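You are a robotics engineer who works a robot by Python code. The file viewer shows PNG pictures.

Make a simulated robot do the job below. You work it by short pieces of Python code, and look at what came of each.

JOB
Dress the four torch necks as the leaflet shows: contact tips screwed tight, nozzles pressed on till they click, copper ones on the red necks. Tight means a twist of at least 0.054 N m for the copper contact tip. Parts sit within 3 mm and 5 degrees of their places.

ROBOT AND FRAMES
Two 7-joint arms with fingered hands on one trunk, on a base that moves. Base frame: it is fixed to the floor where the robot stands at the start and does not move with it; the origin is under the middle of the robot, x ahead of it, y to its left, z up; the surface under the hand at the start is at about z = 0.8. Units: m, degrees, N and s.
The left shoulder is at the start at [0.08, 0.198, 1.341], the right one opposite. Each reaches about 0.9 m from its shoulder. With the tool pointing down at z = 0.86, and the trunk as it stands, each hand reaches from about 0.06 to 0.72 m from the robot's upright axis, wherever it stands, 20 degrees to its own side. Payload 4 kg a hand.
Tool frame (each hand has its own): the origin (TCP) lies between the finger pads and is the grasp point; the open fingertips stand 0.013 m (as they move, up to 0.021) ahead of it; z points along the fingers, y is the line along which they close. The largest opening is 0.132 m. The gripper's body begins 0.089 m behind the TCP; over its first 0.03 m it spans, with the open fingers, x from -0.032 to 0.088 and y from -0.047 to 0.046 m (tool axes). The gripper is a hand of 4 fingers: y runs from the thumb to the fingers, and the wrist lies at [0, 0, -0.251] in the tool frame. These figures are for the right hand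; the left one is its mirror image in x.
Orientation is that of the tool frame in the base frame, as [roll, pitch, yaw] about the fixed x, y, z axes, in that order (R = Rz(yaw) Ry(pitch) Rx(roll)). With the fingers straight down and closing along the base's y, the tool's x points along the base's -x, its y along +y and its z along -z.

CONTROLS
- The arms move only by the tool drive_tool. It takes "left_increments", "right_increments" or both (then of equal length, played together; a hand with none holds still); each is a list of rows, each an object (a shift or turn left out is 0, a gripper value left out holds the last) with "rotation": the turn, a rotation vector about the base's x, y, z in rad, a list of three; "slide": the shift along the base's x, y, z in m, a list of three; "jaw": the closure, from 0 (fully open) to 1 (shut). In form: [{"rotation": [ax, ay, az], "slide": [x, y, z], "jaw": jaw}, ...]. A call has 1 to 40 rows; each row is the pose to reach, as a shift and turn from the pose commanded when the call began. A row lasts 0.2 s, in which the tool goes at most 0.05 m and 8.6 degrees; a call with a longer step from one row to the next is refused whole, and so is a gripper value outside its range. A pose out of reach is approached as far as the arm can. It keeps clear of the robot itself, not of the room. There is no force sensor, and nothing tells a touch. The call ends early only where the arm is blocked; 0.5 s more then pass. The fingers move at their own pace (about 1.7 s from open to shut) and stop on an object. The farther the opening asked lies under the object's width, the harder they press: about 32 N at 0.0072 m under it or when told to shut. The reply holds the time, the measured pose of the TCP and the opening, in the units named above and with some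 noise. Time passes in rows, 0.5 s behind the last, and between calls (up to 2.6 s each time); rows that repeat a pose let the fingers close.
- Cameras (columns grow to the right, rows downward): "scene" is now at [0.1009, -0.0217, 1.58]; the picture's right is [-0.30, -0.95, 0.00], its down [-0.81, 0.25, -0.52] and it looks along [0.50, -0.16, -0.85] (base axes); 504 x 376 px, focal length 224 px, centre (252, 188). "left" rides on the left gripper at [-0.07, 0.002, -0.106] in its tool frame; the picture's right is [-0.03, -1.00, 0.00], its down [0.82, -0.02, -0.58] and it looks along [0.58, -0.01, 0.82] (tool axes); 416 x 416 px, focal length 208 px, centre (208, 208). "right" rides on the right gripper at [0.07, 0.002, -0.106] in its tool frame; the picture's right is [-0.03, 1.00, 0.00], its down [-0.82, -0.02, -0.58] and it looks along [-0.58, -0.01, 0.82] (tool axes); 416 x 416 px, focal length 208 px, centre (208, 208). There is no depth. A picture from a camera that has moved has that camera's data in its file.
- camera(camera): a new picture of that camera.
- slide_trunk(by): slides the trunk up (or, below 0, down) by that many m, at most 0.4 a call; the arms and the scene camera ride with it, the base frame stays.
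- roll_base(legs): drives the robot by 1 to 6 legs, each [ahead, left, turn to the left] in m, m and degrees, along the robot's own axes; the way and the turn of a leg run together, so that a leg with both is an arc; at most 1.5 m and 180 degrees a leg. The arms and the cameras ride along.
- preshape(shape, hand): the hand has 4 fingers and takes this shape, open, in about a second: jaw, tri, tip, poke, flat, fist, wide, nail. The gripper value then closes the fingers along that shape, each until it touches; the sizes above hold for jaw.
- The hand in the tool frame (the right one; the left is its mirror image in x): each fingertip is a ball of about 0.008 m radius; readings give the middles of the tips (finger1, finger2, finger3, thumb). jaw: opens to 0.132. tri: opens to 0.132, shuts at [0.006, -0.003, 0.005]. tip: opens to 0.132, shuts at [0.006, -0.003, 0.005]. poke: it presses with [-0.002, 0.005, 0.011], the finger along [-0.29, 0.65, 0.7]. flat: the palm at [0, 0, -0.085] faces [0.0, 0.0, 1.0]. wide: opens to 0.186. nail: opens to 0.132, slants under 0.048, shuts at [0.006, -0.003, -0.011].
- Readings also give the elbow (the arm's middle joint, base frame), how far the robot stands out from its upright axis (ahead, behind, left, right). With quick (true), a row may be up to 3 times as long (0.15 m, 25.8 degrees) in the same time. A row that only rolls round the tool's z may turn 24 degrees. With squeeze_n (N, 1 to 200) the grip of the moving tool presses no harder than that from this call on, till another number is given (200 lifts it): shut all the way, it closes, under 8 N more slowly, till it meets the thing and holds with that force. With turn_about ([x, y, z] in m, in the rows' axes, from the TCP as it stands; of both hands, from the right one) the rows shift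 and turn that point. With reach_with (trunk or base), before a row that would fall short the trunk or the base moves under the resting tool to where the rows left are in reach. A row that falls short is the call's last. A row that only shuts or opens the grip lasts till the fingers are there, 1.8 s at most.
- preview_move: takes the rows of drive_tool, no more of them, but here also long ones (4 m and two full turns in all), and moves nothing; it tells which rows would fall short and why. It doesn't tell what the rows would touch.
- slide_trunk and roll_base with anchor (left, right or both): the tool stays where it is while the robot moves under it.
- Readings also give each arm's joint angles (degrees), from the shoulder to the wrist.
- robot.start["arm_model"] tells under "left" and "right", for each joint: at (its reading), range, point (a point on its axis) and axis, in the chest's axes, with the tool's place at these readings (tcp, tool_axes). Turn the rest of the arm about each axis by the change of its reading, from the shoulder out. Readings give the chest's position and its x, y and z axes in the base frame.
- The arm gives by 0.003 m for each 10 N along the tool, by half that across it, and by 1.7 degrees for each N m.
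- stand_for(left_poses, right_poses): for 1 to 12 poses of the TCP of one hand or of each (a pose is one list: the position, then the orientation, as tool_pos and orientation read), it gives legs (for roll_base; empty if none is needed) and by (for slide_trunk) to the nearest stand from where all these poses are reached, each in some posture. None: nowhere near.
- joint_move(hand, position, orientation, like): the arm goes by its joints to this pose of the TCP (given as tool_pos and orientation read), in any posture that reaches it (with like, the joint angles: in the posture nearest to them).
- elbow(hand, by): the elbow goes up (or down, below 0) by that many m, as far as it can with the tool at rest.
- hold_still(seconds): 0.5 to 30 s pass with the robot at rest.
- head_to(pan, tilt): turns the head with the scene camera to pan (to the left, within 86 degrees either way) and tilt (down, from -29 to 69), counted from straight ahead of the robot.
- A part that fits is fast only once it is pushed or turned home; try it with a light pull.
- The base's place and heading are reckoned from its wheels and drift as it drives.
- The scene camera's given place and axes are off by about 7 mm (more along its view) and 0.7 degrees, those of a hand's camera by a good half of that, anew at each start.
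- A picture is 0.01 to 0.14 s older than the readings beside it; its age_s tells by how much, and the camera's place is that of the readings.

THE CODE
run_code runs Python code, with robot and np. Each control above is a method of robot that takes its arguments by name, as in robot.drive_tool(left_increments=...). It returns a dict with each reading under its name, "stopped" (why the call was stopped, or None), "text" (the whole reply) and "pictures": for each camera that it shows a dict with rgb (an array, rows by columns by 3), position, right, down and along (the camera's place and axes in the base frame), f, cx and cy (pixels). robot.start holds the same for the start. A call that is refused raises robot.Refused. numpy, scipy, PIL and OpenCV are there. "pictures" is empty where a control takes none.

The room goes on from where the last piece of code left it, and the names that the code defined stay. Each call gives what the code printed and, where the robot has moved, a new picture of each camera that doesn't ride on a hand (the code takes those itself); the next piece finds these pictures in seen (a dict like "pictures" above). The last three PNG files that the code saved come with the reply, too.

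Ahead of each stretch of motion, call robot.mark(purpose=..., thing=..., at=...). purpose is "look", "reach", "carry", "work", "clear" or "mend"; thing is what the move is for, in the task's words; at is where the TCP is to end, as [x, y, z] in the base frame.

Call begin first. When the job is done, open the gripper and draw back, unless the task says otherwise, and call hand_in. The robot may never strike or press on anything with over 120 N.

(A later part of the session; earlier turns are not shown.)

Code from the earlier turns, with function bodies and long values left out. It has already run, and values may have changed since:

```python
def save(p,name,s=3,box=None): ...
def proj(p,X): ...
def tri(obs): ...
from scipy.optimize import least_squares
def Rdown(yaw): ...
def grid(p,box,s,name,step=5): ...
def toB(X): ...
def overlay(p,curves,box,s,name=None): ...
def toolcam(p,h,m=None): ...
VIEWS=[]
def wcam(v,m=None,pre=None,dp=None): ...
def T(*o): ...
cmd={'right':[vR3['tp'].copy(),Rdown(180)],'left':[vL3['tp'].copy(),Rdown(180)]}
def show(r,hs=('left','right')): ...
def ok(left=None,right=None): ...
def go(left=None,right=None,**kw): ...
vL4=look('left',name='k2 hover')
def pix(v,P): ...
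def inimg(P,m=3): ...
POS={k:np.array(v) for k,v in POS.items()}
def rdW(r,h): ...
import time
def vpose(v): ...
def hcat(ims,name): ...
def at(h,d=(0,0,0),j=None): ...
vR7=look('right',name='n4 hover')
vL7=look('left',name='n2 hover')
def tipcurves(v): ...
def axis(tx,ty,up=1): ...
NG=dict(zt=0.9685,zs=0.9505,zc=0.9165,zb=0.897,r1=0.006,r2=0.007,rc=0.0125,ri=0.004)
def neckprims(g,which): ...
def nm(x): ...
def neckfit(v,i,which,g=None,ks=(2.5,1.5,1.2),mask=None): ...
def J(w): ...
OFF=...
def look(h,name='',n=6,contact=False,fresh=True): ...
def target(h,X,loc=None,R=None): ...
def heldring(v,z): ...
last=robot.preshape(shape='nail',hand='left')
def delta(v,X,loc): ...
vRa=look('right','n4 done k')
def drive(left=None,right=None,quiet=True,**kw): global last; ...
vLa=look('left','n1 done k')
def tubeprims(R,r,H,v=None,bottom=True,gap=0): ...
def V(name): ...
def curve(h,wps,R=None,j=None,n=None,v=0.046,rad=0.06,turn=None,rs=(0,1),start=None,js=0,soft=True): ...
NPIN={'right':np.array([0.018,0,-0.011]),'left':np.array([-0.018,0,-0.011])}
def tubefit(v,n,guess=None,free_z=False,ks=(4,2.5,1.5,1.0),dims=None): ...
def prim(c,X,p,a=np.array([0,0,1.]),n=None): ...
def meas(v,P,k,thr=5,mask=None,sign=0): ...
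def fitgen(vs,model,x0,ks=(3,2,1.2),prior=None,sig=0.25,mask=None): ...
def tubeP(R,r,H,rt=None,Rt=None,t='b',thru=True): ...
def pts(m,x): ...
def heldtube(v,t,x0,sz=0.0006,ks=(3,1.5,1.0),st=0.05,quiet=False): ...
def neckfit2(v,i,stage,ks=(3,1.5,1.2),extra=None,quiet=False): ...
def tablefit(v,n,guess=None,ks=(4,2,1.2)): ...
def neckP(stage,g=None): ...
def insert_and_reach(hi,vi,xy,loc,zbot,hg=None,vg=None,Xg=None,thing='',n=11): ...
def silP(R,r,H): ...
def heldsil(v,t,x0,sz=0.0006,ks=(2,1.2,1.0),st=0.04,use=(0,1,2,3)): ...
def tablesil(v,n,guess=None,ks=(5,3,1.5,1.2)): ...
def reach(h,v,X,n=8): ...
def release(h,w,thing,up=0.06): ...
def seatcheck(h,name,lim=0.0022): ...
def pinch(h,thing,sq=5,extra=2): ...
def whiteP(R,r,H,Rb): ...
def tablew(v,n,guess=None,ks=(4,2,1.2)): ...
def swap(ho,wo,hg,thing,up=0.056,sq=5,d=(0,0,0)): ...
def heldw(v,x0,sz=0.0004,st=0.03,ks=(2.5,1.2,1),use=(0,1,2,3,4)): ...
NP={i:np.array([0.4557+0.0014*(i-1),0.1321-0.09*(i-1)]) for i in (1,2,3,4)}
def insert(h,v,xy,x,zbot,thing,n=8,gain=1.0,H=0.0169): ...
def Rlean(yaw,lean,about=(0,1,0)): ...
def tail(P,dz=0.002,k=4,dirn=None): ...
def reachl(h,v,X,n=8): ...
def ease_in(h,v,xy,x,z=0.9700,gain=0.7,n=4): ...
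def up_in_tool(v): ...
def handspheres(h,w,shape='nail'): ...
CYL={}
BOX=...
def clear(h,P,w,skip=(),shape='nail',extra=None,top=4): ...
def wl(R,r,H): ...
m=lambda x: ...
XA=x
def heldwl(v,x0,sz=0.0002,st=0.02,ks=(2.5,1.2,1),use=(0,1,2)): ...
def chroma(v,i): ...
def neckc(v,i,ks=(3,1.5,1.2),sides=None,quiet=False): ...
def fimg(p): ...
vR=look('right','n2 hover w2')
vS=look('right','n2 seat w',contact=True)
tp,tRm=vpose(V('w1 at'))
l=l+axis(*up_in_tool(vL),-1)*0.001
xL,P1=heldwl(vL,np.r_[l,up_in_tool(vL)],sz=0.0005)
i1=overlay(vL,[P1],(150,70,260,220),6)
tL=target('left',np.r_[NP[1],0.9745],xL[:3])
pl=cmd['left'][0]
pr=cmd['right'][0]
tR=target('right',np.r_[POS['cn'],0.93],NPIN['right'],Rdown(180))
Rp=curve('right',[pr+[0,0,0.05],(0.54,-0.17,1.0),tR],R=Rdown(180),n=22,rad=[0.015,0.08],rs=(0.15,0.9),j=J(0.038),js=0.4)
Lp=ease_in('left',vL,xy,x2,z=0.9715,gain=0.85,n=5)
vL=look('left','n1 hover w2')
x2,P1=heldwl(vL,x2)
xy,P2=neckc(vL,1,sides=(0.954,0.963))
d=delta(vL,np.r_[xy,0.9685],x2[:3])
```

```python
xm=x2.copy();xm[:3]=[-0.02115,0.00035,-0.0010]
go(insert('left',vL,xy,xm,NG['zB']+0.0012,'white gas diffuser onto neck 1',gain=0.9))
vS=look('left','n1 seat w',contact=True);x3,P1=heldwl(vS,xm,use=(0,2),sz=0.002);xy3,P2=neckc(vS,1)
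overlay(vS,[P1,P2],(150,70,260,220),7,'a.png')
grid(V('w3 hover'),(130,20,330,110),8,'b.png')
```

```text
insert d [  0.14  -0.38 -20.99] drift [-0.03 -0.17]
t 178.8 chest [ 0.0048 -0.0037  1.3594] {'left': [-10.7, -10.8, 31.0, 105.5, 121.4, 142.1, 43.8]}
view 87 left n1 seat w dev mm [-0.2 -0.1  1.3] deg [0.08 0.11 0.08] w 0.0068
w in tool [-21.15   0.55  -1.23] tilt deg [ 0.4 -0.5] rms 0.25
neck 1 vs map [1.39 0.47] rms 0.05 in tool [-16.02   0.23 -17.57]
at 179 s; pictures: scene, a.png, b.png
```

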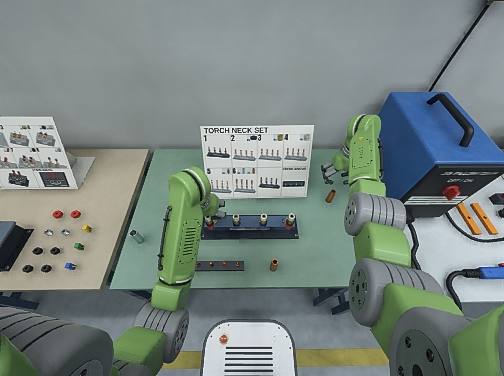

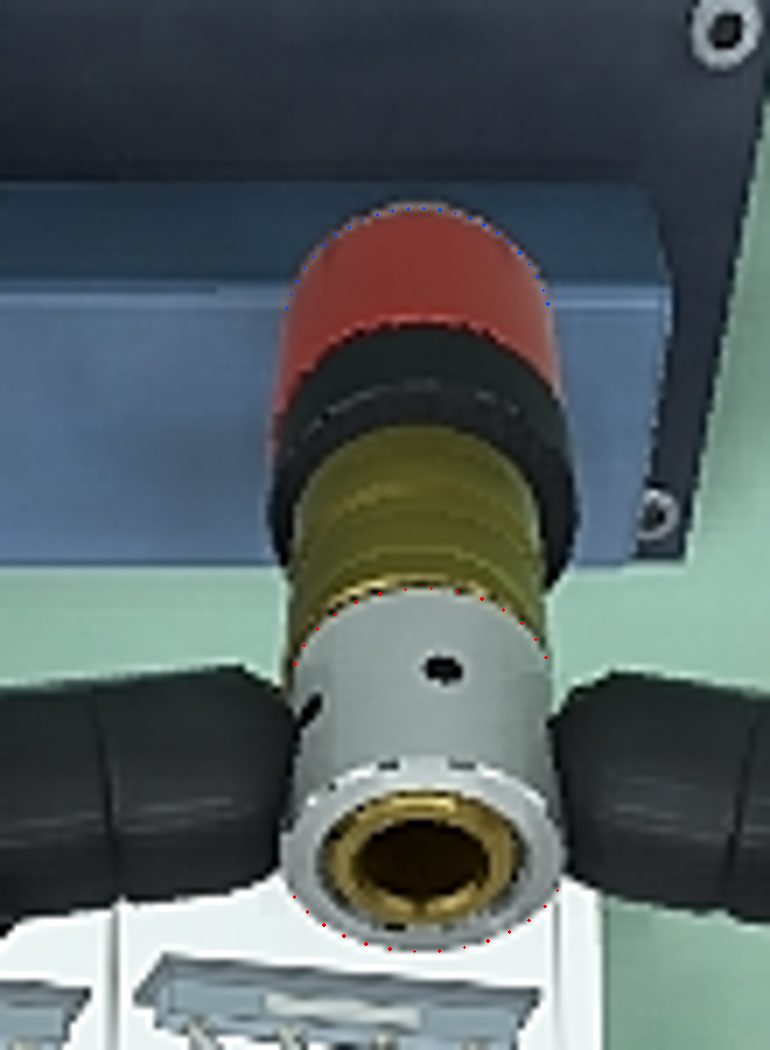

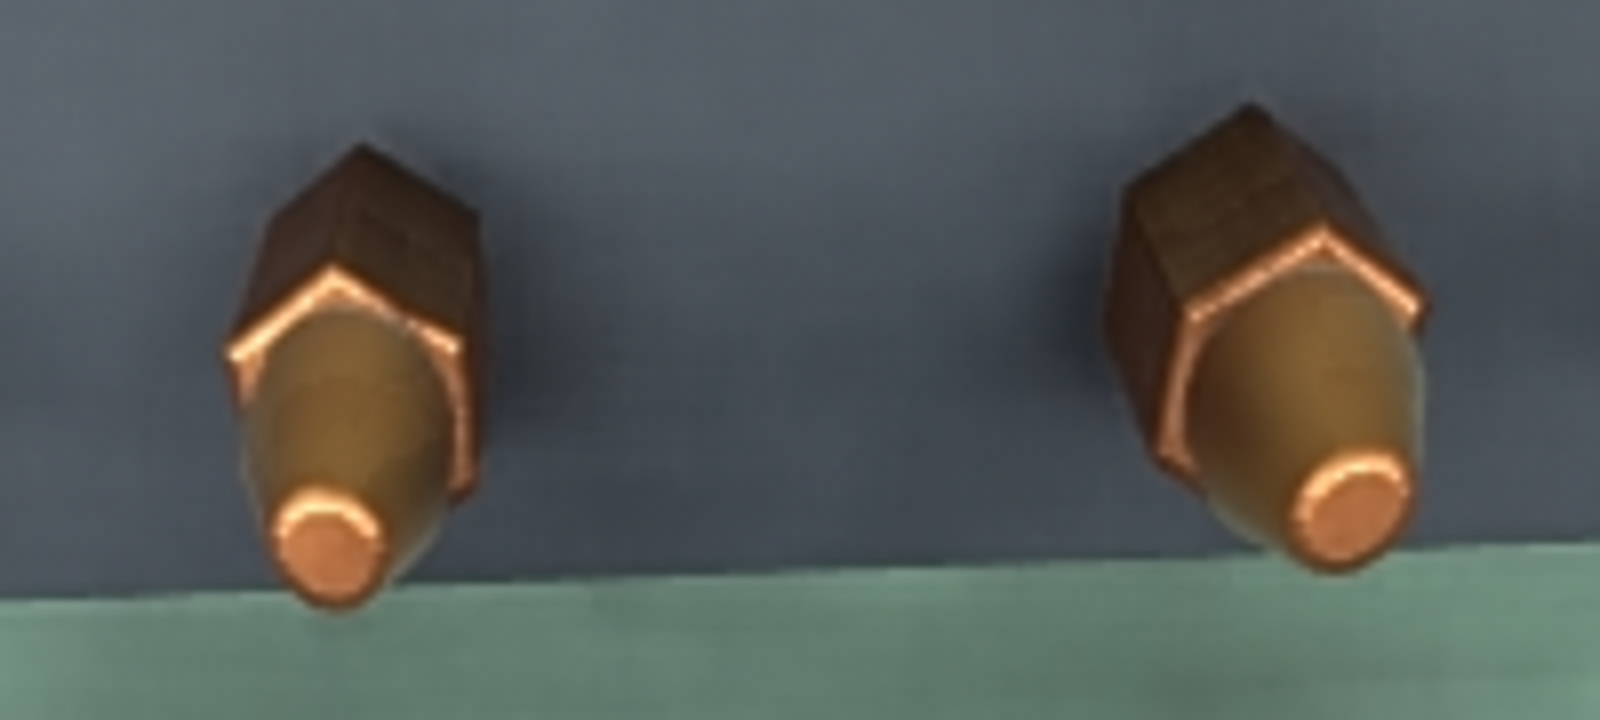

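```python
vh=V('w3 hover');c=wcam(vh)
q=lambda x,y:(130+x/8,20+y/8)
t3=tri([(c,*q(330,547)),(wcam(vLa),80+272/7,35+867/7),(wcam(vL7),80+(632-490)/7,402/7)]);print(t3)
t2=tri([(c,*q(1352,510)),(wcam(vLa),80+202/7,35+594/7)]);print(t2)
def hexv(X,AF,z,ph): return np.array([X[0]+AF/np.sqrt(3)*np.cos(np.radians(ph)),X[1]+AF/np.sqrt(3)*np.sin(np.radians(ph)),z])
O=[(0,'b',180,(363,143)),(0,'t',180,(333,265)),(0,'b',120,(480,213)),(0,'t',120,(466,345)),(0,'t',240,(226,352)),(0,'t',60,(474,490)),(0,'b',240,(275,212)),(0,'c',0,(330,547)),
   (1,'b',180,(1252,101)),(1,'t',180,(1324,228)),(1,'b',240,(1125,188)),(1,'t',240,(1184,317)),(1,'t',120,(1430,305)),(1,'b',300,(1106,320)),(1,'t',300,(1160,462)),(1,'c',0,(1352,510))]
def f(x):
    out=[]
    for i,k,ph,uv in O:
        X=x[2*i:2*i+2]
        P=np.r_[X,x[7]] if k=='c' else hexv(X,x[4],x[5] if k=='b' else x[6],ph+x[8])
        out+=list(proj(c,P)-q(*uv))
    return np.r_[out,(np.linalg.norm(x[0:2]-x[2:4])-0.045)/0.0001]
s=least_squares(f,[0.345,0.0836,0.344,0.1286,0.011,0.813,0.827,0.841,0],x_scale=[.001]*8+[1]);print(s.x*1000,np.abs(s.fun).max())
def leaf(v,box,s): return grid(v,box,s,None).rotate(180)
hcat([leaf(V('n2 hover b'),(160,245,265,320),7),leaf(vR7,(330,205,416,295),6)],'a.png')
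```

```text
(array([0.3468, 0.0823, 0.842 ]), [array([-1.5,  0.3]), array([-0.4, -0.3]), array([ 0.3, -0.2])])
(array([0.3464, 0.1274, 0.8424]), [array([-2.2,  1.3]), array([-0.6, -0.6])])
[346.4238  82.9651 345.9405 127.9625  11.0371 813.5338 830.1797 842.5607 533.6085] 0.8200260037746148
at 179 s; pictures: a.png
```

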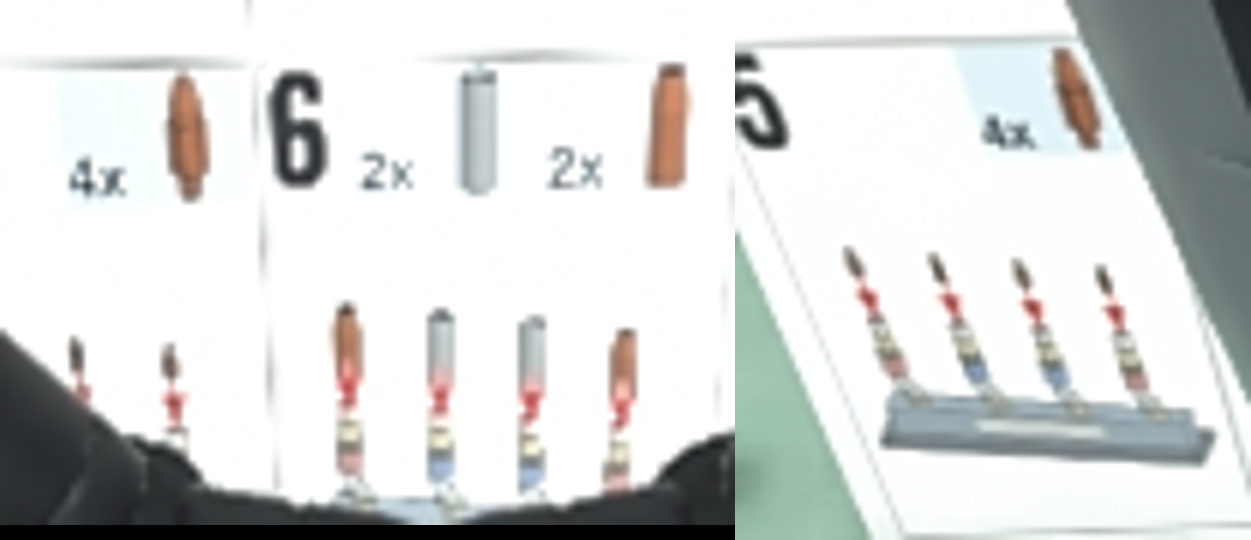

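```python
TP={1:np.array([0.3451,0.1727]),2:np.array([0.3458,0.1277]),3:np.array([0.3464,0.0828]),4:np.array([0.3471,0.0378])}
for i in TP: CYL['t%d'%i]=(TP[i],0.0065,0.8,0.843)
BOX['block']=([0.328,0.015,0.8],[0.364,0.197,0.8133])
release('left',0.029,'white gas diffuser on neck 1',up=0.035)
z0=last['chest position'][2]
last=robot.slide_trunk(by=0.035);dz=last['chest position'][2]-z0;print(dz,last['trunk travel left (down, up)'])
for h in cmd: cmd[h][0]=cmd[h][0]+[0,0,dz]
show(last)
vLe=look('left','n1 done w',contact=True);vRe=look('right','cn hover',contact=True)
neckc(vLe,1);neckc(vLe,2)
hcat([grid(vLe,(20,60,260,200),6,None)],'a.png');save(vRe,'r.png',2.5)
RT=Rdown(300)
g=target('left',np.r_[TP[4],0.8232],NPIN['left'],RT);tL=g+[0,0,0.04]
Lp=curve('left',[(0.40,0.10,0.995),np.r_[tL[:2],0.92],tL],R=RT,n=18,rs=(0,0.7),j=J(0.022),js=0.2)
full_=Lp+curve('left',[g],start=(tL,RT),n=4)
print(ok(full_));clear('left',full_,0.022,top=7)
```

```text
t 180.2 chest [ 0.0058 -0.0036  1.3593] {'left': [-10.7, -10.8, 30.7, 105.6, 121.7, 141.7, 44.1]}
0.034499999999999975 [-0.803, 0.037]
t 181.2 stopped None chest [ 0.006  -0.0046  1.3938]
left [0.4774 0.1329 0.9886] w 0.028 err mm [-1.  -1.5  1.2] deg [ 0.    0.1  -0.05] q [-10.7, -10.7, 30.6, 105.7, 121.7, 141.7, 44.0]
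   tips [[-0.0184, 0.0235, -0.011], [0.0179, 0.0224, -0.0107], [0.0181, -0.0221, -0.0113], [-0.0179, -0.0213, -0.0103]]
right [ 0.643  -0.3351  0.9524] w 0.0352 err mm [-0.6  1.2 -0.6] deg [ 0.3  -0.1   0.15] q [13.7, 36.3, 28.0, 30.4, 141.6, 116.0, 37.5]
   tips [[0.0181, 0.0273, -0.0107], [-0.0183, 0.0268, -0.0101], [-0.0178, -0.0266, -0.0115], [0.0183, -0.027, -0.011]]
view 88 left n1 done w dev mm [-0.2  0.4 -0.4] deg [0.06 0.11 0.05] w 0.028
view 89 right cn hover dev mm [ 0.4  0.9 -0.2] deg [ 0.32 -0.15  0.13] w 0.0352
neck 1 vs map [0.98 0.78] rms 0.08 in tool [-25.42   0.47  13.84]
neck 2 vs map [0.97 0.94] rms 0.06 in tool [-24.06  90.31  14.24]
True
clear left [('block', np.float64(1.4), 21), ('t4', np.float64(4.0), 19), ('table', np.float64(13.5), 21), ('col2', np.float64(16.8), 12), ('stack1', np.float64(18.6), 0), ('stack2', np.float64(19.1), 10), ('t3', np.float64(23.7), 19)]
at 181 s; pictures: scene, a.png, r.png
```

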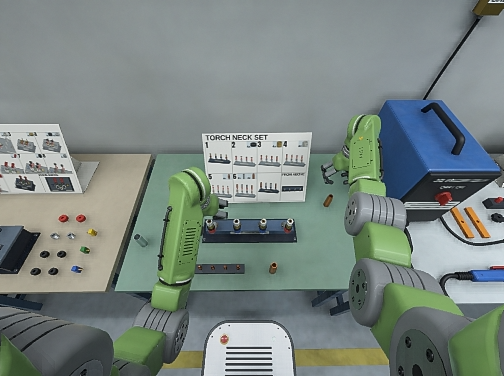

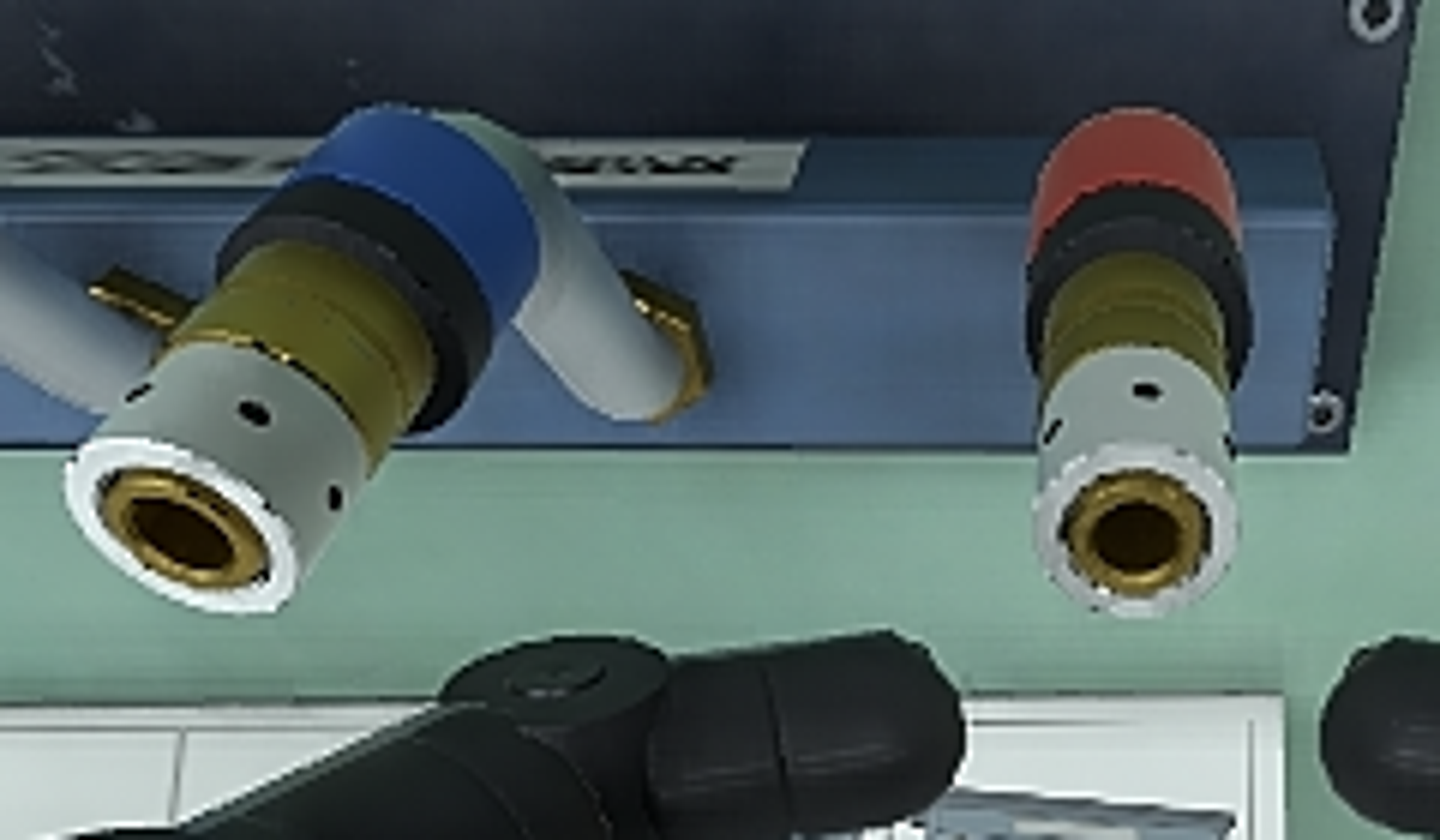

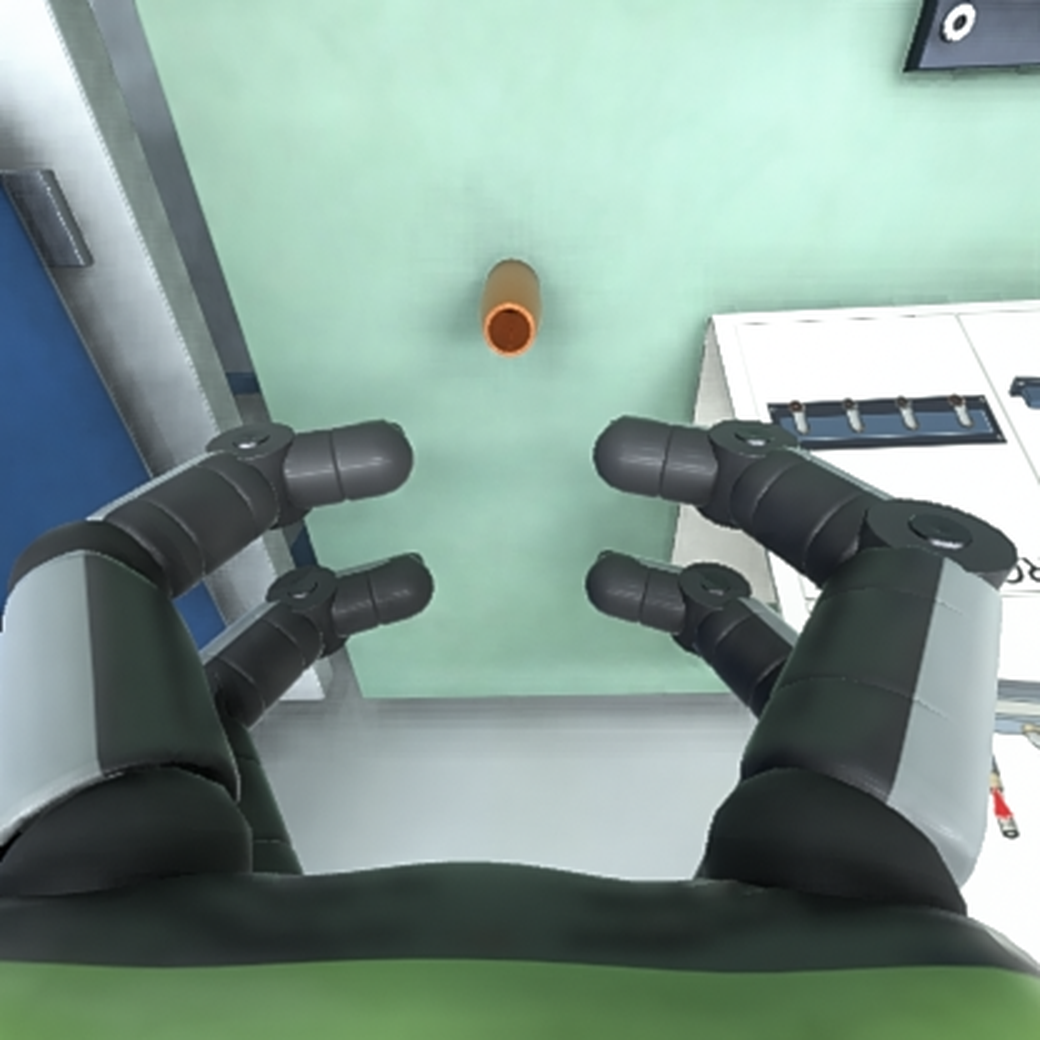

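```python
SCR={0:np.array([0.4563,0.1755,0.8103]),1:np.array([0.4614,-0.1796,0.8104]),2:np.array([0.527,0.1765,0.8103]),3:np.array([0.532,-0.1785,0.8103])}
def collect(v):
    c=wcam(v);out=[]
    for i in NP:
        P=prim(c,np.r_[NP[i],0],('arc',NG['rc'],NG['zb'],-72,72),n=24)
        if ((np.r_[NP[i],0.9]-c['position'])@c['along'])<0.05 or not inimg(P,6).all(): continue
        vc=chroma(v,i);m=lambda x:[(vc,prim(c,np.r_[x,0],('arc',NG['rc'],NG['zb'],-72,72),n=24),-1)]
        try: x,sd,e,E=fitgen(None,m,NP[i],ks=(3,1.5,1.2))
        except Exception: continue
        Q,N,w=E[0];ins=chroma(v,i)['rgb'][np.clip((Q-2*N)[:,1].astype(int),0,415),np.clip((Q-2*N)[:,0].astype(int),0,415),0]
        if w.sum()>=23 and e<0.2 and np.percentile(ins,10)>55 and np.linalg.norm(x-NP[i])<0.004: out.append(('col',i,Q,N))
    for j,X in SCR.items():
        if ((X-c['position'])@c['along'])<0.05: continue
        u=proj(c,X)
        if not inimg(u[None],10).all(): continue
        g=v['rgb'].astype(float).mean(2);r_=int(np.ceil(0.0055*208/np.linalg.norm(X-c['position'])))+2
        def m(x): return [(v,prim(c,[x[0],x[1],X[2]],('arc',x[2],0,0,340),n=18),-1)]
        best=None
        for du in ((0,0),):
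            try: x,sd,e,E=fitgen(None,m,np.r_[X[:2],0.0047],ks=(2.5,1.5,1.0),prior=lambda x:(x[2]-0.0047)/0.0003)
            except Exception: continue
            Q,N,w=E[0];ins=pix(v,Q-0.9*N).mean(1)
            if w.sum()>=17 and e<0.2 and np.percentile(ins,15)>120 and abs(x[2]-0.0047)<0.0008: out.append(('scr',j,proj(c,np.r_[x[:2],X[2]]),None))
    return out
t0=time.time();FE={}
seenpos=set()
for k,v in enumerate(VIEWS):
    key=tuple(np.round(v['position'],5))
    if v['pre'] or v['name']=='L3' or key in seenpos: continue
    seenpos.add(key);f_=collect(v)
    if f_: FE[k]=f_
print(time.time()-t0,[(VIEWS[k]['name'],[a+str(b) for a,b,_,_ in f_]) for k,f_ in FE.items()])
```

```text
numpy/_core/fromnumeric.py:3860: RuntimeWarning: Mean of empty slice.
  return _methods._mean(a, axis=axis, dtype=dtype,
numpy/_core/_methods.py:144: RuntimeWarning: invalid value encountered in scalar divide
  ret = ret.dtype.type(ret / rcount)
10.627486944198608 [('n4 hover', ['scr1']), ('n4 hover k', ['scr1']), ('n4 seat k', ['col3', 'scr1']), ('n4 done k', ['scr1']), ('n3 hover k', ['col2']), ('n3 done k', ['scr1']), ('n4 hover b', ['scr1']), ('n4 seat b', ['col3', 'scr1']), ('n4 done b', ['scr1']), ('n4 done w', ['scr1']), ('n1 hover w', ['col1', 'scr0']), ('n1 seat w', ['col1'])]
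at 181 s; pictures: none, as the robot has not moved
```

```python
import warnings;warnings.filterwarnings('ignore')
print(T((vLa,528,175),(vL4,353,669),(V('n1 hover w'),630,164),(V('n2 hover b'),791,285)),T((vLa,702,175),(vL4,511,669),(V('n1 hover w'),607,331)),T((vR7,437,259),(vRa,431,292),(V('n2 hover b'),70,308),(V('n3 hover k'),244,294)),T((vR7,452,398),(vRa,447,432),(vRe,959,21)))
SCR={0:T((vLa,528,175),(vL4,353,669),(V('n1 hover w'),630,164),(V('n2 hover b'),791,285))[0],1:T((vR7,437,259),(vRa,431,292),(V('n2 hover b'),70,308),(V('n3 hover k'),244,294))[0],2:T((vLa,702,175),(vL4,511,669),(V('n1 hover w'),607,331))[0],3:T((vR7,452,398),(vRa,447,432),(vRe,959,21))[0]}
def collect(v,dbg=False):
    c=wcam(v);out=[]
    for i in NP:
        P=prim(c,np.r_[NP[i],0],('arc',NG['rc'],NG['zb'],-72,72),n=24)
        if ((np.r_[NP[i],0.9]-c['position'])@c['along'])<0.05 or not inimg(P,6).all(): continue
        vc=chroma(v,i);m=lambda x:[(vc,prim(c,np.r_[x,0],('arc',NG['rc'],NG['zb'],-72,72),n=24),-1)]
        try: x,sd,e,E=fitgen(None,m,NP[i],ks=(3,1.5,1.2))
        except Exception: continue
        Q,N,w=E[0];U=(Q-2*N).astype(int).clip(0,415);ins=vc['rgb'][U[:,1],U[:,0],0]
        if dbg: print(i,w.sum(),e,np.percentile(ins,[10,50]))
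        if w.sum()>=21 and e<0.22 and np.percentile(ins,15)>25 and np.median(ins)>45 and np.linalg.norm(x-NP[i])<0.004: out.append(('col',i,Q[w],N[w]))
    for j,X in SCR.items():
        if ((X-c['position'])@c['along'])<0.05: continue
        if not inimg(proj(c,X)[None],10).all(): continue
        def m(x): return [(v,prim(c,[x[0],x[1],X[2]],('arc',x[2],0,0,340),n=18),-1)]
        try: x,sd,e,E=fitgen(None,m,np.r_[X[:2],0.0047],ks=(2.5,1.5,1.0),prior=lambda x:(x[2]-0.0047)/0.0005)
        except Exception: continue
        Q,N,w=E[0];ins=pix(v,Q-0.9*N).mean(1)
        if dbg: print('s',j,w.sum(),e,np.percentile(ins,15),x)
        if w.sum()>=17 and e<0.25 and np.percentile(ins,15)>90 and abs(x[2]-0.0047)<0.001: out.append(('scr',j,proj(c,np.r_[x[:2],X[2]]),None))
    return out
collect(vLa,True)
FE={};seenpos=set()
for k,v in enumerate(VIEWS):
    key=tuple(np.round(v['position'],5))
    if v['pre'] or v['name']=='L3' or key in seenpos: continue
    seenpos.add(key);f_=collect(v)
    if f_: FE[k]=f_
print([(VIEWS[k]['name'],[a+str(b) for a,b,_,_ in f_]) for k,f_ in FE.items()])
```

```text
(array([0.4577, 0.1741, 0.8123]), np.float64(1.4)) (array([0.5333, 0.1754, 0.8126]), np.float64(1.6)) (array([ 0.462 , -0.1805,  0.8133]), np.float64(1.0)) (array([ 0.5379, -0.1798,  0.8138]), np.float64(0.9))
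1 22 0.1299033738298616 [18.05 56.5 ]
2 22 0.07693992186974724 [72.  75.5]
3 9 0.5896770407273825 [-70.6 -35.5]
4 9 0.5397053791279549 [31.8 39. ]
s 0 16 0.10676768462531717 246.18333333333334 [0.4577 0.1727 0.0045]
s 1 15 0.2879098255216836 110.66666666666667 [ 0.462  -0.1824  0.0059]
s 2 18 0.1325636840859813 143.03333333333333 [0.5334 0.1739 0.0047]
s 3 0 4.0626428610135434e-07 73.08333333333331 [ 0.5399 -0.1803  0.0047]
[('k2 grip', ['scr2']), ('n4 hover', ['scr1']), ('n2 seat', ['col3']), ('n2 done', ['col3']), ('n4 hover k', ['col3', 'col4', 'scr1']), ('n4 seat k', ['col3', 'scr1']), ('k1 lifted', ['scr0', 'scr2']), ('n4 done k', ['scr1']), ('n1 hover k', ['col2', 'scr2']), ('n1 seat k', ['scr0', 'scr2']), ('n1 done k', ['col1', 'col2', 'scr2']), ('n3 hover k', ['col2', 'col4', 'scr1']), ('n3 seat k', ['col3', 'col4']), ('n3 done k', ['col2', 'col4', 'scr0', 'scr1']), ('n1 hover b', ['col1']), ('n1 seat b', ['col1', 'scr2']), ('n1 done b', ['col2', 'scr2']), ('n2 hover b', ['col3']), ('n2 seat b', ['col2']), ('b2 grip', ['scr1']), ('n3 hover b', ['col3', 'col4', 'scr0']), ('n3 seat b', ['col4']), ('n4 hover b', ['col4', 'scr1']), ('n4 seat b', ['col3', 'col4']), ('n4 done b', ['col4', 'scr1']), ('n3 hover w', ['col3', 'col4']), ('n3 hover w2', ['col3', 'col4']), ('n3 seat w', ['col3']), ('w4 lifted', ['scr3']), ('n3 done w', ['col3', 'col4']), ('n4 hover w', ['scr1']), ('n4 hover w2', ['scr1']), ('n4 seat w', ['col4']), ('n4 done w', ['scr1']), ('n2 hover w', ['col3']), ('n2 hover w2', ['col2', 'scr0']), ('n2 seat w', ['col1', 'col3']), ('n1 hover w', ['col1', 'col2']), ('n1 hover w2', ['col1', 'scr0']), ('n1 seat w', ['col1']), ('n1 done w', ['col1', 'col2'])]
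at 181 s; pictures: none, as the robot has not moved
```

```python
robot.mark(purpose="reach",thing="contact tip",at=toB(g).tolist())
go(Lp)
vL=look('left','t4 hover')
TG=dict(AF=0.011,Hh=0.0163,Ht=0.029,rt=0.0027,Ls=0.007,rs=0.0033)
def seg(c,A_,B_,n=7,m=0.15): 
    t=np.linspace(m,1-m,n)[:,None];return proj(c,A_+(B_-A_)*t)
def tipcurves3(c,X,a,e1,ph,T_=None,parts='bt c'):
    """X: centre of hex bottom; a: axis; e1: reference dir; ph: angle of a vertex from e1 (deg, ccw about a)"""
    T_=T_ or TG;e1=e1-a*(e1@a);e1=e1/np.linalg.norm(e1);e2=np.cross(a,e1);Rv=T_['AF']/np.sqrt(3)
    dirs=[np.cos(np.radians(ph+60*k))*e1+np.sin(np.radians(ph+60*k))*e2 for k in range(7)]
    return dirs,Rv
def tipmodel(v,c,X,a,e1,ph,faces,T_=None,tops=True,cone=True,bottom=True):
    T_=T_ or TG;dirs,Rv=tipcurves3(c,X,a,e1,ph,T_);L=[]
    for k in faces:
        if bottom: L.append((v,seg(c,X+Rv*dirs[k],X+Rv*dirs[k+1]),0))
        if tops: L.append((v,seg(c,X+Rv*dirs[k]+a*T_['Hh'],X+Rv*dirs[k+1]+a*T_['Hh']),-1))
    if cone: L.append((v,prim(c,X,('arc',T_['rt'],T_['Ht'],0,340),a,n=18),-1))
    return L
def nearfaces(c,X,a,e1,ph,lim=62):
    dirs,Rv=tipcurves3(c,X,a,e1,ph);d=c['position']-X;d=d-a*(d@a);d/=np.linalg.norm(d)
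    return [k for k in range(6) if (dirs[k]+dirs[k+1])@d/np.sqrt(3)>np.cos(np.radians(lim))]
UP=np.array([0,0,1.]);EX=np.array([1.,0,0])
c=wcam(vL);cur=[]
for i in (4,3):
    X=np.r_[TP[i],0.8132];cur.append(np.concatenate([t[1] for t in tipmodel(vL,c,X,UP,EX,0.9,nearfaces(c,X,UP,EX,0.9))]))
overlay(vL,cur,(150,60,290,200),8,'a.png')
```

```text
t 184.9 chest [ 0.0039 -0.0046  1.3932] {'left': [-32.5, -15.8, 24.7, 94.2, 133.3, 129.1, 16.0]}
view 90 left t4 hover dev mm [-0.7  0.5  0.2] deg [ 0.31 -0.17  0.08] w 0.0221
at 185 s; pictures: scene, a.png
```

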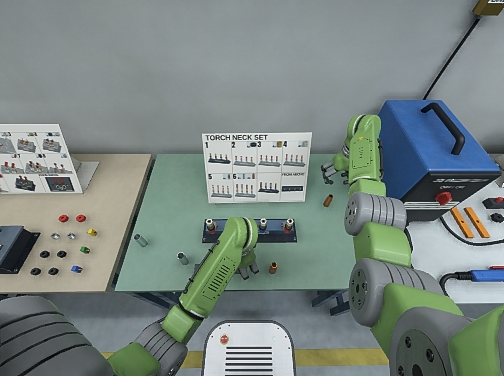

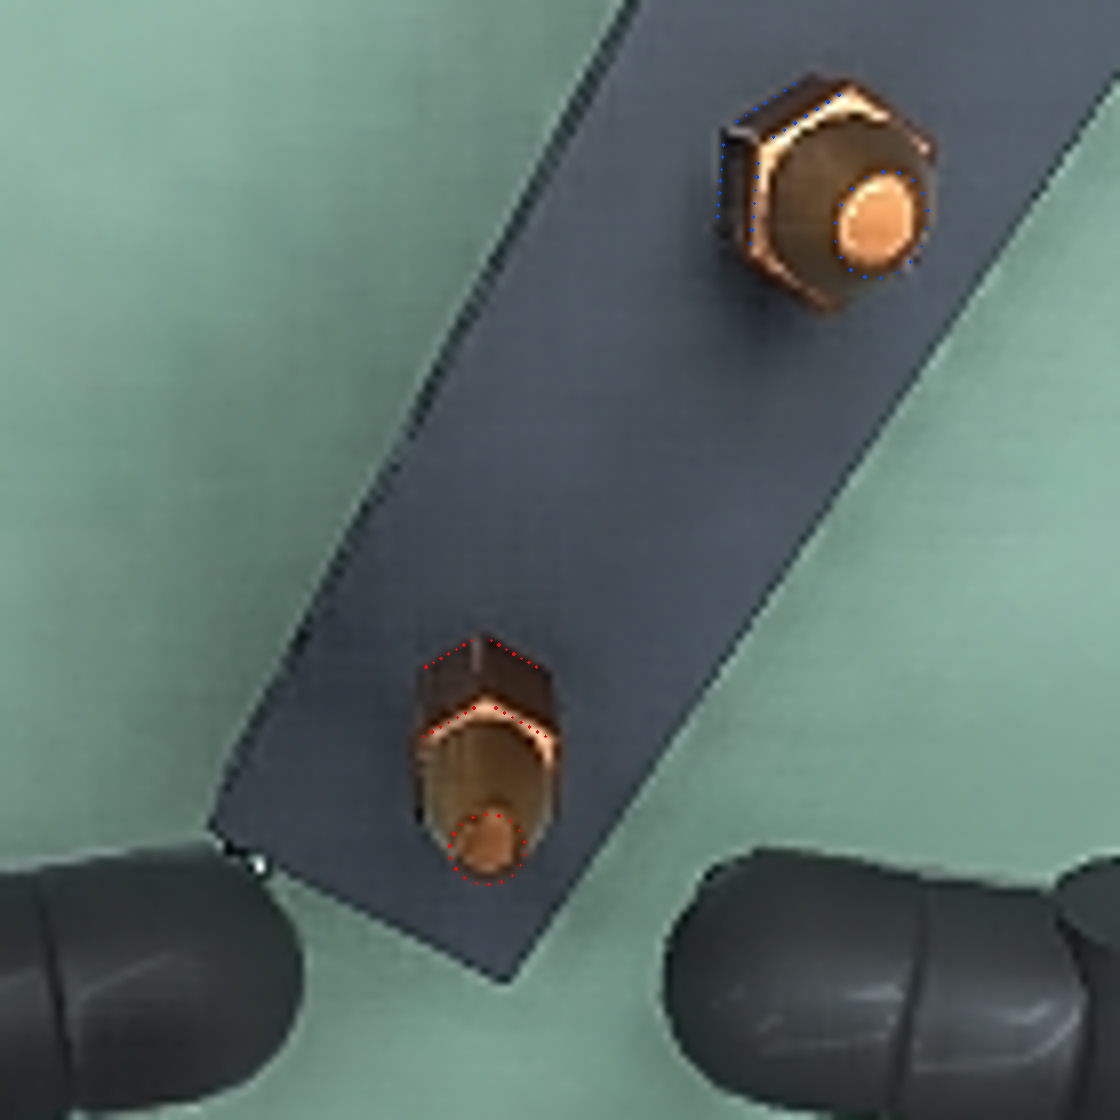

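```python
OFF['left']=(OFF['left'][0]+[-0.0003,0.0003,0],OFF['left'][1]+np.radians([0.2,-0.08,0.06]))
TG.update(rt=0.0023,Hh=0.016)
def blocktip(v,i,ks=(2.5,1.5,1.0)):
    c=wcam(v);X0=np.r_[TP[i],0.8132];F=nearfaces(c,X0,UP,EX,0.9)
    m=lambda x:tipmodel(v,c,x[:3],UP,EX,np.degrees(x[3]),F)
    x,sd,e,E=fitgen(None,m,np.r_[X0,0.016],ks=ks,prior=lambda x:np.r_[(x[2]-0.8132)/0.0001,(x[3]-0.016)/0.05])
    tp,tRm=vpose(v);print('tip',i,(x[:3]*1000).round(2),'ph',np.degrees(x[3]).round(1),'rms',round(e,2),'in tool',(tRm.T@(x[:3]-tp)*1000).round(2));return x,pts(m,x)
vTh=vL
xt,P=blocktip(vL,4);blocktip(vL,3)
Lp=reach('left',vL,xt[:3]+[0,0,0.0103]);robot.mark(purpose="reach",thing="contact tip",at=toB(Lp[-1][0]).tolist())
go(Lp)
vL=look('left','t4 at');xt,P=blocktip(vL,4)
vs=[(vTh,4),(vTh,3),(vL,4),(vL,3)];cs=[wcam(v) for v,i in vs];Fs=[nearfaces(c,np.r_[TP[i],0.8132],UP,EX,0.9) for c,(v,i) in zip(cs,vs)]
def m(x):
    T_=dict(TG,AF=x[0],Hh=x[1],Ht=x[2],rt=x[3]);L=[]
    for k,((v,i),c,F) in enumerate(zip(vs,cs,Fs)):
        if k==3: continue
        L+=tipmodel(v,c,x[4+3*k:7+3*k],UP,EX,0.9,F,T_)
    return L
x0=np.r_[0.011,0.016,0.029,0.0023,TP[4],0.8132,TP[3],0.8132,xt[:3]]
x,sd,e,E=fitgen(None,m,x0,ks=(2,1.2,1),prior=lambda x:np.r_[(x[6::3]-0.8132)/0.0004,(x[4:6]-x[10:12])/0.0005,(x[6]-x[9])/0.0001]);print(x*1000,sd*1000,e)
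overlay(vL,[np.concatenate([t[1] for t in m(x) if t[0] is vL])],(170,140,250,220),12,'a.png')
```

```text
tip 4 [347.06  38.07 813.16] ph 1.2 rms 0.4 in tool [-17.78  -0.19  39.2 ]
tip 3 [346.37  82.77 813.16] ph 2.2 rms 0.32 in tool [-56.85 -21.93  39.28]
reach d [  0.3  -0.  -39.9]
t 186.6 chest [ 0.0041 -0.0046  1.3932] {'left': [-32.6, -13.4, 19.0, 90.7, 139.6, 118.6, 22.5]}
view 91 left t4 at dev mm [-1.2 -1.2  0.5] deg [ 0.08 -0.11 -0.02] w 0.0221
tip 4 [347.35  38.07 813.08] ph 0.7 rms 0.34 in tool [-18.14  -1.07  -0.44]
[ 10.1829  16.2144  29.2963   2.1151 346.7657  38.4686 813.2527 345.933   82.8016 813.2506 347.0006  38.4142 813.0479] [0.1878 0.1254 0.2816 0.0257 0.1076 0.1422 0.2802 0.1191 0.0401 0.2816 0.1015 0.1367 0.3678] 0.24139054918496564
at 187 s; pictures: scene, a.png
```

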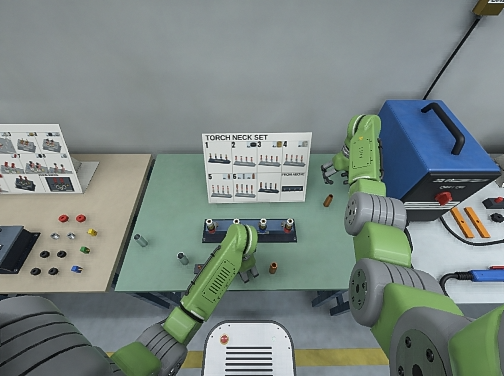

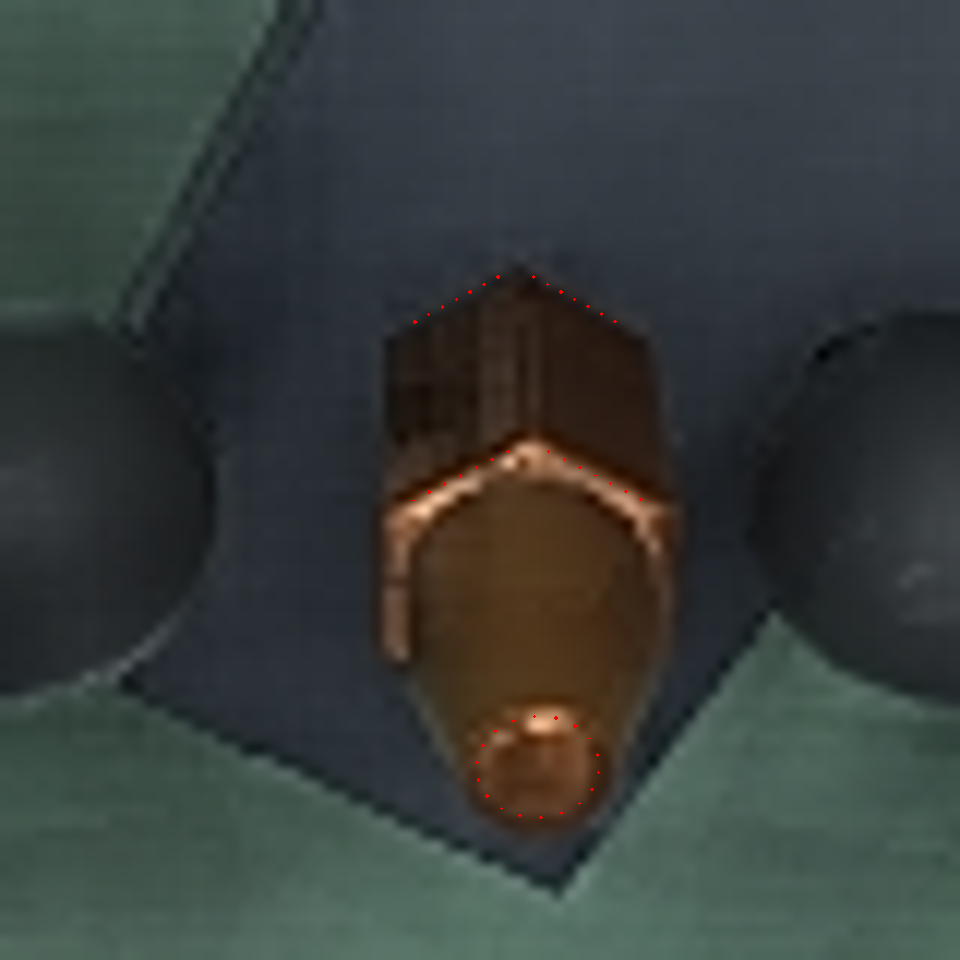

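```python
vTat=vL
tp,tRm=vpose(vL);l=tRm.T@(xt[:3]-tp);d=tRm@np.array([l[0]+0.018,l[1]*0.8,0])
robot.mark(purpose="reach",thing="contact tip",at=toB(cmd['left'][0]+d).tolist())
r=drive([at('left',d),at('left',d,1.0),at('left',d),at('left',d)],squeeze_n=8);print(r['left_fingertips'])
vG=look('left','t4 grip')
robot.mark(purpose="carry",thing="contact tip for neck 4",at=toB(cmd['left'][0]+[0,0,0.04]).tolist())
go([at('left',(0,0,z)) for z in (0.002,0.006,0.012,0.02,0.028,0.035,0.04)])
vL=look('left','t4 lifted');print(vL['tips'])
hcat([grid(v,(175,140,245,220),8,None) for v in (vTat,vG,vL)],'a.png')
```

```text
t 188.3 chest [ 0.0041 -0.0046  1.3932] {'left': [-32.4, -13.3, 19.0, 90.7, 139.6, 118.6, 22.3]}
[[-0.0178, 0.0112, -0.0113], [0.0175, 0.0055, -0.0122], [0.0188, -0.0062, -0.0125], [-0.0186, -0.0126, -0.0108]]
view 92 left t4 grip dev mm [-0.  -0.6  0.2] deg [ 0.05 -0.15 -0.03] w 0.0047
t 190.2 chest [ 0.0042 -0.0047  1.3932] {'left': [-32.5, -15.8, 24.5, 94.1, 133.6, 128.7, 16.3]}
view 93 left t4 lifted dev mm [-1.5 -0.9 -1.1] deg [ 0.04 -0.12 -0.  ] w 0.0043
[[-0.0178  0.0112 -0.0113]
 [ 0.0175  0.0055 -0.0122]
 [ 0.0188 -0.0062 -0.0125]
 [-0.0186 -0.0126 -0.0108]]
at 190 s; pictures: scene, a.png
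```

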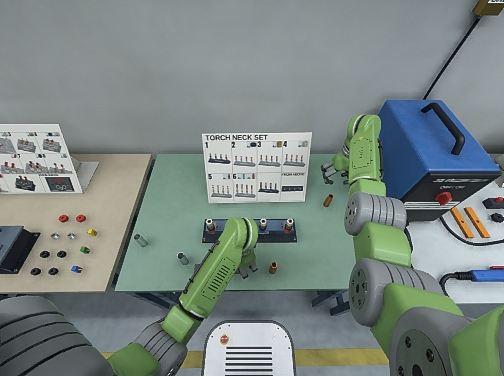

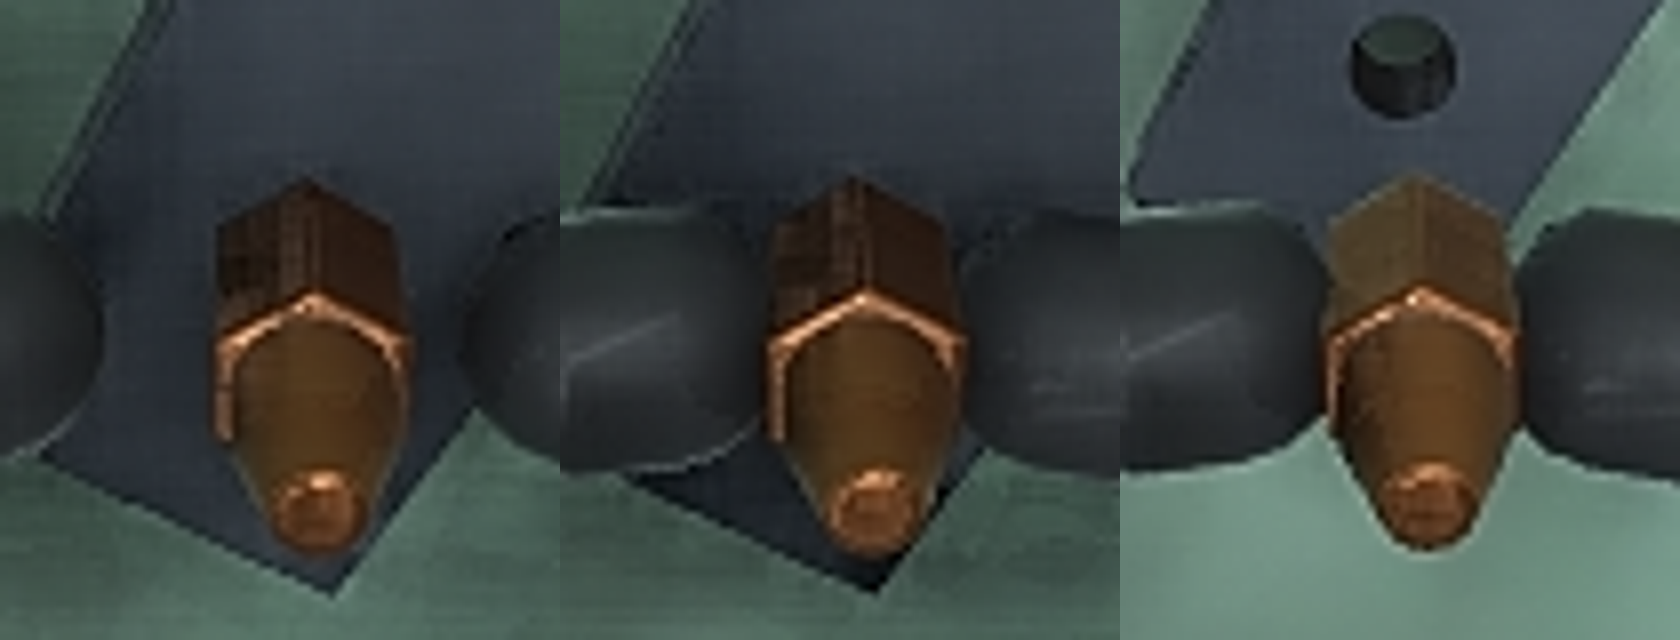

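```python
TG.update(AF=0.011,Hh=0.016,Ht=0.029,rt=0.0028,rc=0.0045,zc=0.0205)
def coneside(c,X,a,r0,z0,r1,z1,sg,n=7):
    d=c['position']-X;hz=d@a;d=d-a*hz;L=np.linalg.norm(d);e1=d/L;e2=np.cross(a,e1)
    k=(r1-r0)/(z1-z0);rc_=r0+k*(hz-z0);ph=sg*np.arccos(np.clip(rc_/L,-1,1));z=np.linspace(z0,z1,n)[::sg];r=r0+k*(z-z0)
    return proj(c,X+z[:,None]*a+r[:,None]*(np.cos(ph)*e1+np.sin(ph)*e2))
def tipsil(v,c,X,a,e1,ph,F,T_=None):
    T_=T_ or TG
    L=tipmodel(v,c,X,a,e1,ph,F,dict(T_,AF=T_['AF']),tops=False,cone=False)+tipmodel(v,c,X,a,e1,ph,F,dict(T_,Hh=T_['Hh']),bottom=False,cone=False)
    L.append((v,prim(c,X,('arc',T_['rt'],T_['Ht'],125,235),a,n=10),0))
    L+=[(v,coneside(c,X,a,T_['rc'],T_['zc'],T_['rt']+0.0002,T_['Ht']-0.001,s),0) for s in (1,-1)]
    return L
TX=np.array([-1.,0,0])
c=toolcam(vL,'left');F=nearfaces(c,np.array([-0.018,0,0.]),-UP,TX,0)
vs=[vTat,vL]
def m(x):
    T_=dict(TG,Hh=x[0],Ht=x[1],rt=x[2],rc=x[3])
    return tipsil(vTat,c,x[4:7],-UP,TX,0,F,T_)+tipsil(vL,c,x[7:10],axis(x[10],x[11],-1),TX,np.degrees(x[12]),F,T_)
x,sd,e,E=fitgen(None,m,[0.016,0.029,0.0028,0.0045,-0.018,-0.001,-0.0005,-0.018,-0.0005,-0.0005,0,0,0],ks=(2,1.2,1),prior=lambda x:np.r_[(x[6]+0.0005)/0.0002,(x[9]-x[6])/0.0003,x[10:13]/0.05]);print(x*1000,sd*1000,e)
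TG.update(Hh=x[0],Ht=x[1],rt=x[2],rc=x[3])
def heldtip(v,x0,sz=0.0003,ks=(2.5,1.2,1),sp=0.1,parts=None):
    c=toolcam(v,v['h']);F=nearfaces(c,np.array(x0[:3]),-UP,TX,np.degrees(x0[5]))
    m=lambda x:[t for k,t in enumerate(tipsil(v,c,x[:3],axis(x[3],x[4],-1),TX,np.degrees(x[5]),F))]
    x,sd,e,E=fitgen(None,m,x0,ks=ks,prior=lambda x:np.r_[(x[2]-x0[2])/sz,(x[3:5]-x0[3:5])/0.05,(x[5]-x0[5])/sp])
    print('tip in tool',(x[:3]*1000).round(2),'tilt',np.degrees(x[3:5]).round(1),'hex',np.degrees(x[5]).round(1),'rms',round(e,2));return x,pts(m,x)
xT,P=heldtip(vL,x[7:13])
hcat([overlay(v,[np.concatenate([t[1] for t in m(x) if t[0] is v])],(185,150,235,215),12) for v in vs],'a.png')
def stud(x,L=0.007): return x[:3]-axis(x[3],x[4],-1)*L
for yaw in (90,75):
    RS=Rdown(yaw)
    tL=target('left',np.r_[NP[4],NG['zt']+0.013],xT[:3],RS);pl=cmd['left'][0]
    Lp=tail(curve('left',[pl+[0,0,0.09],(0.40,-0.06,1.005),np.r_[tL[:2],tL[2]+0.016],tL],R=RS,turn=yaw+60,n=28,rad=[0.05,0.05,0.01],rs=(0.0,0.97)))
    print(yaw,ok(Lp));clear('left',Lp,0.006,extra=np.array([[-0.018,0,0.004,0.004]]),top=6)
```

```text
[ 16.0881  28.5556   2.771    5.123  -18.165   -1.0844  -0.502  -18.4443  -0.0749  -0.2781   2.6323 -19.8901  44.7167] [ 0.1278  0.2665  0.1193  0.0649  0.0998  0.0382  0.2     0.1681  0.0896  0.3991  5.7881  4.2233 20.431 ] 0.19731752013585066
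tip in tool [-18.37  -0.08  -0.1 ] tilt [ 0.3 -1.2] hex 2.7 rms 0.17
90 True
clear left [('t4', np.float64(2.0), 0), ('stack4', np.float64(4.4), 31), ('col2', np.float64(21.8), 0), ('stack2', np.float64(26.2), 3), ('t3', np.float64(31.1), 0), ('block', np.float64(31.7), 0)]
75 True
clear left [('t4', np.float64(2.0), 0), ('stack4', np.float64(4.4), 31), ('col2', np.float64(21.8), 0), ('stack2', np.float64(26.0), 3), ('t3', np.float64(31.1), 0), ('block', np.float64(31.7), 0)]
at 190 s; pictures: scene, a.png
```

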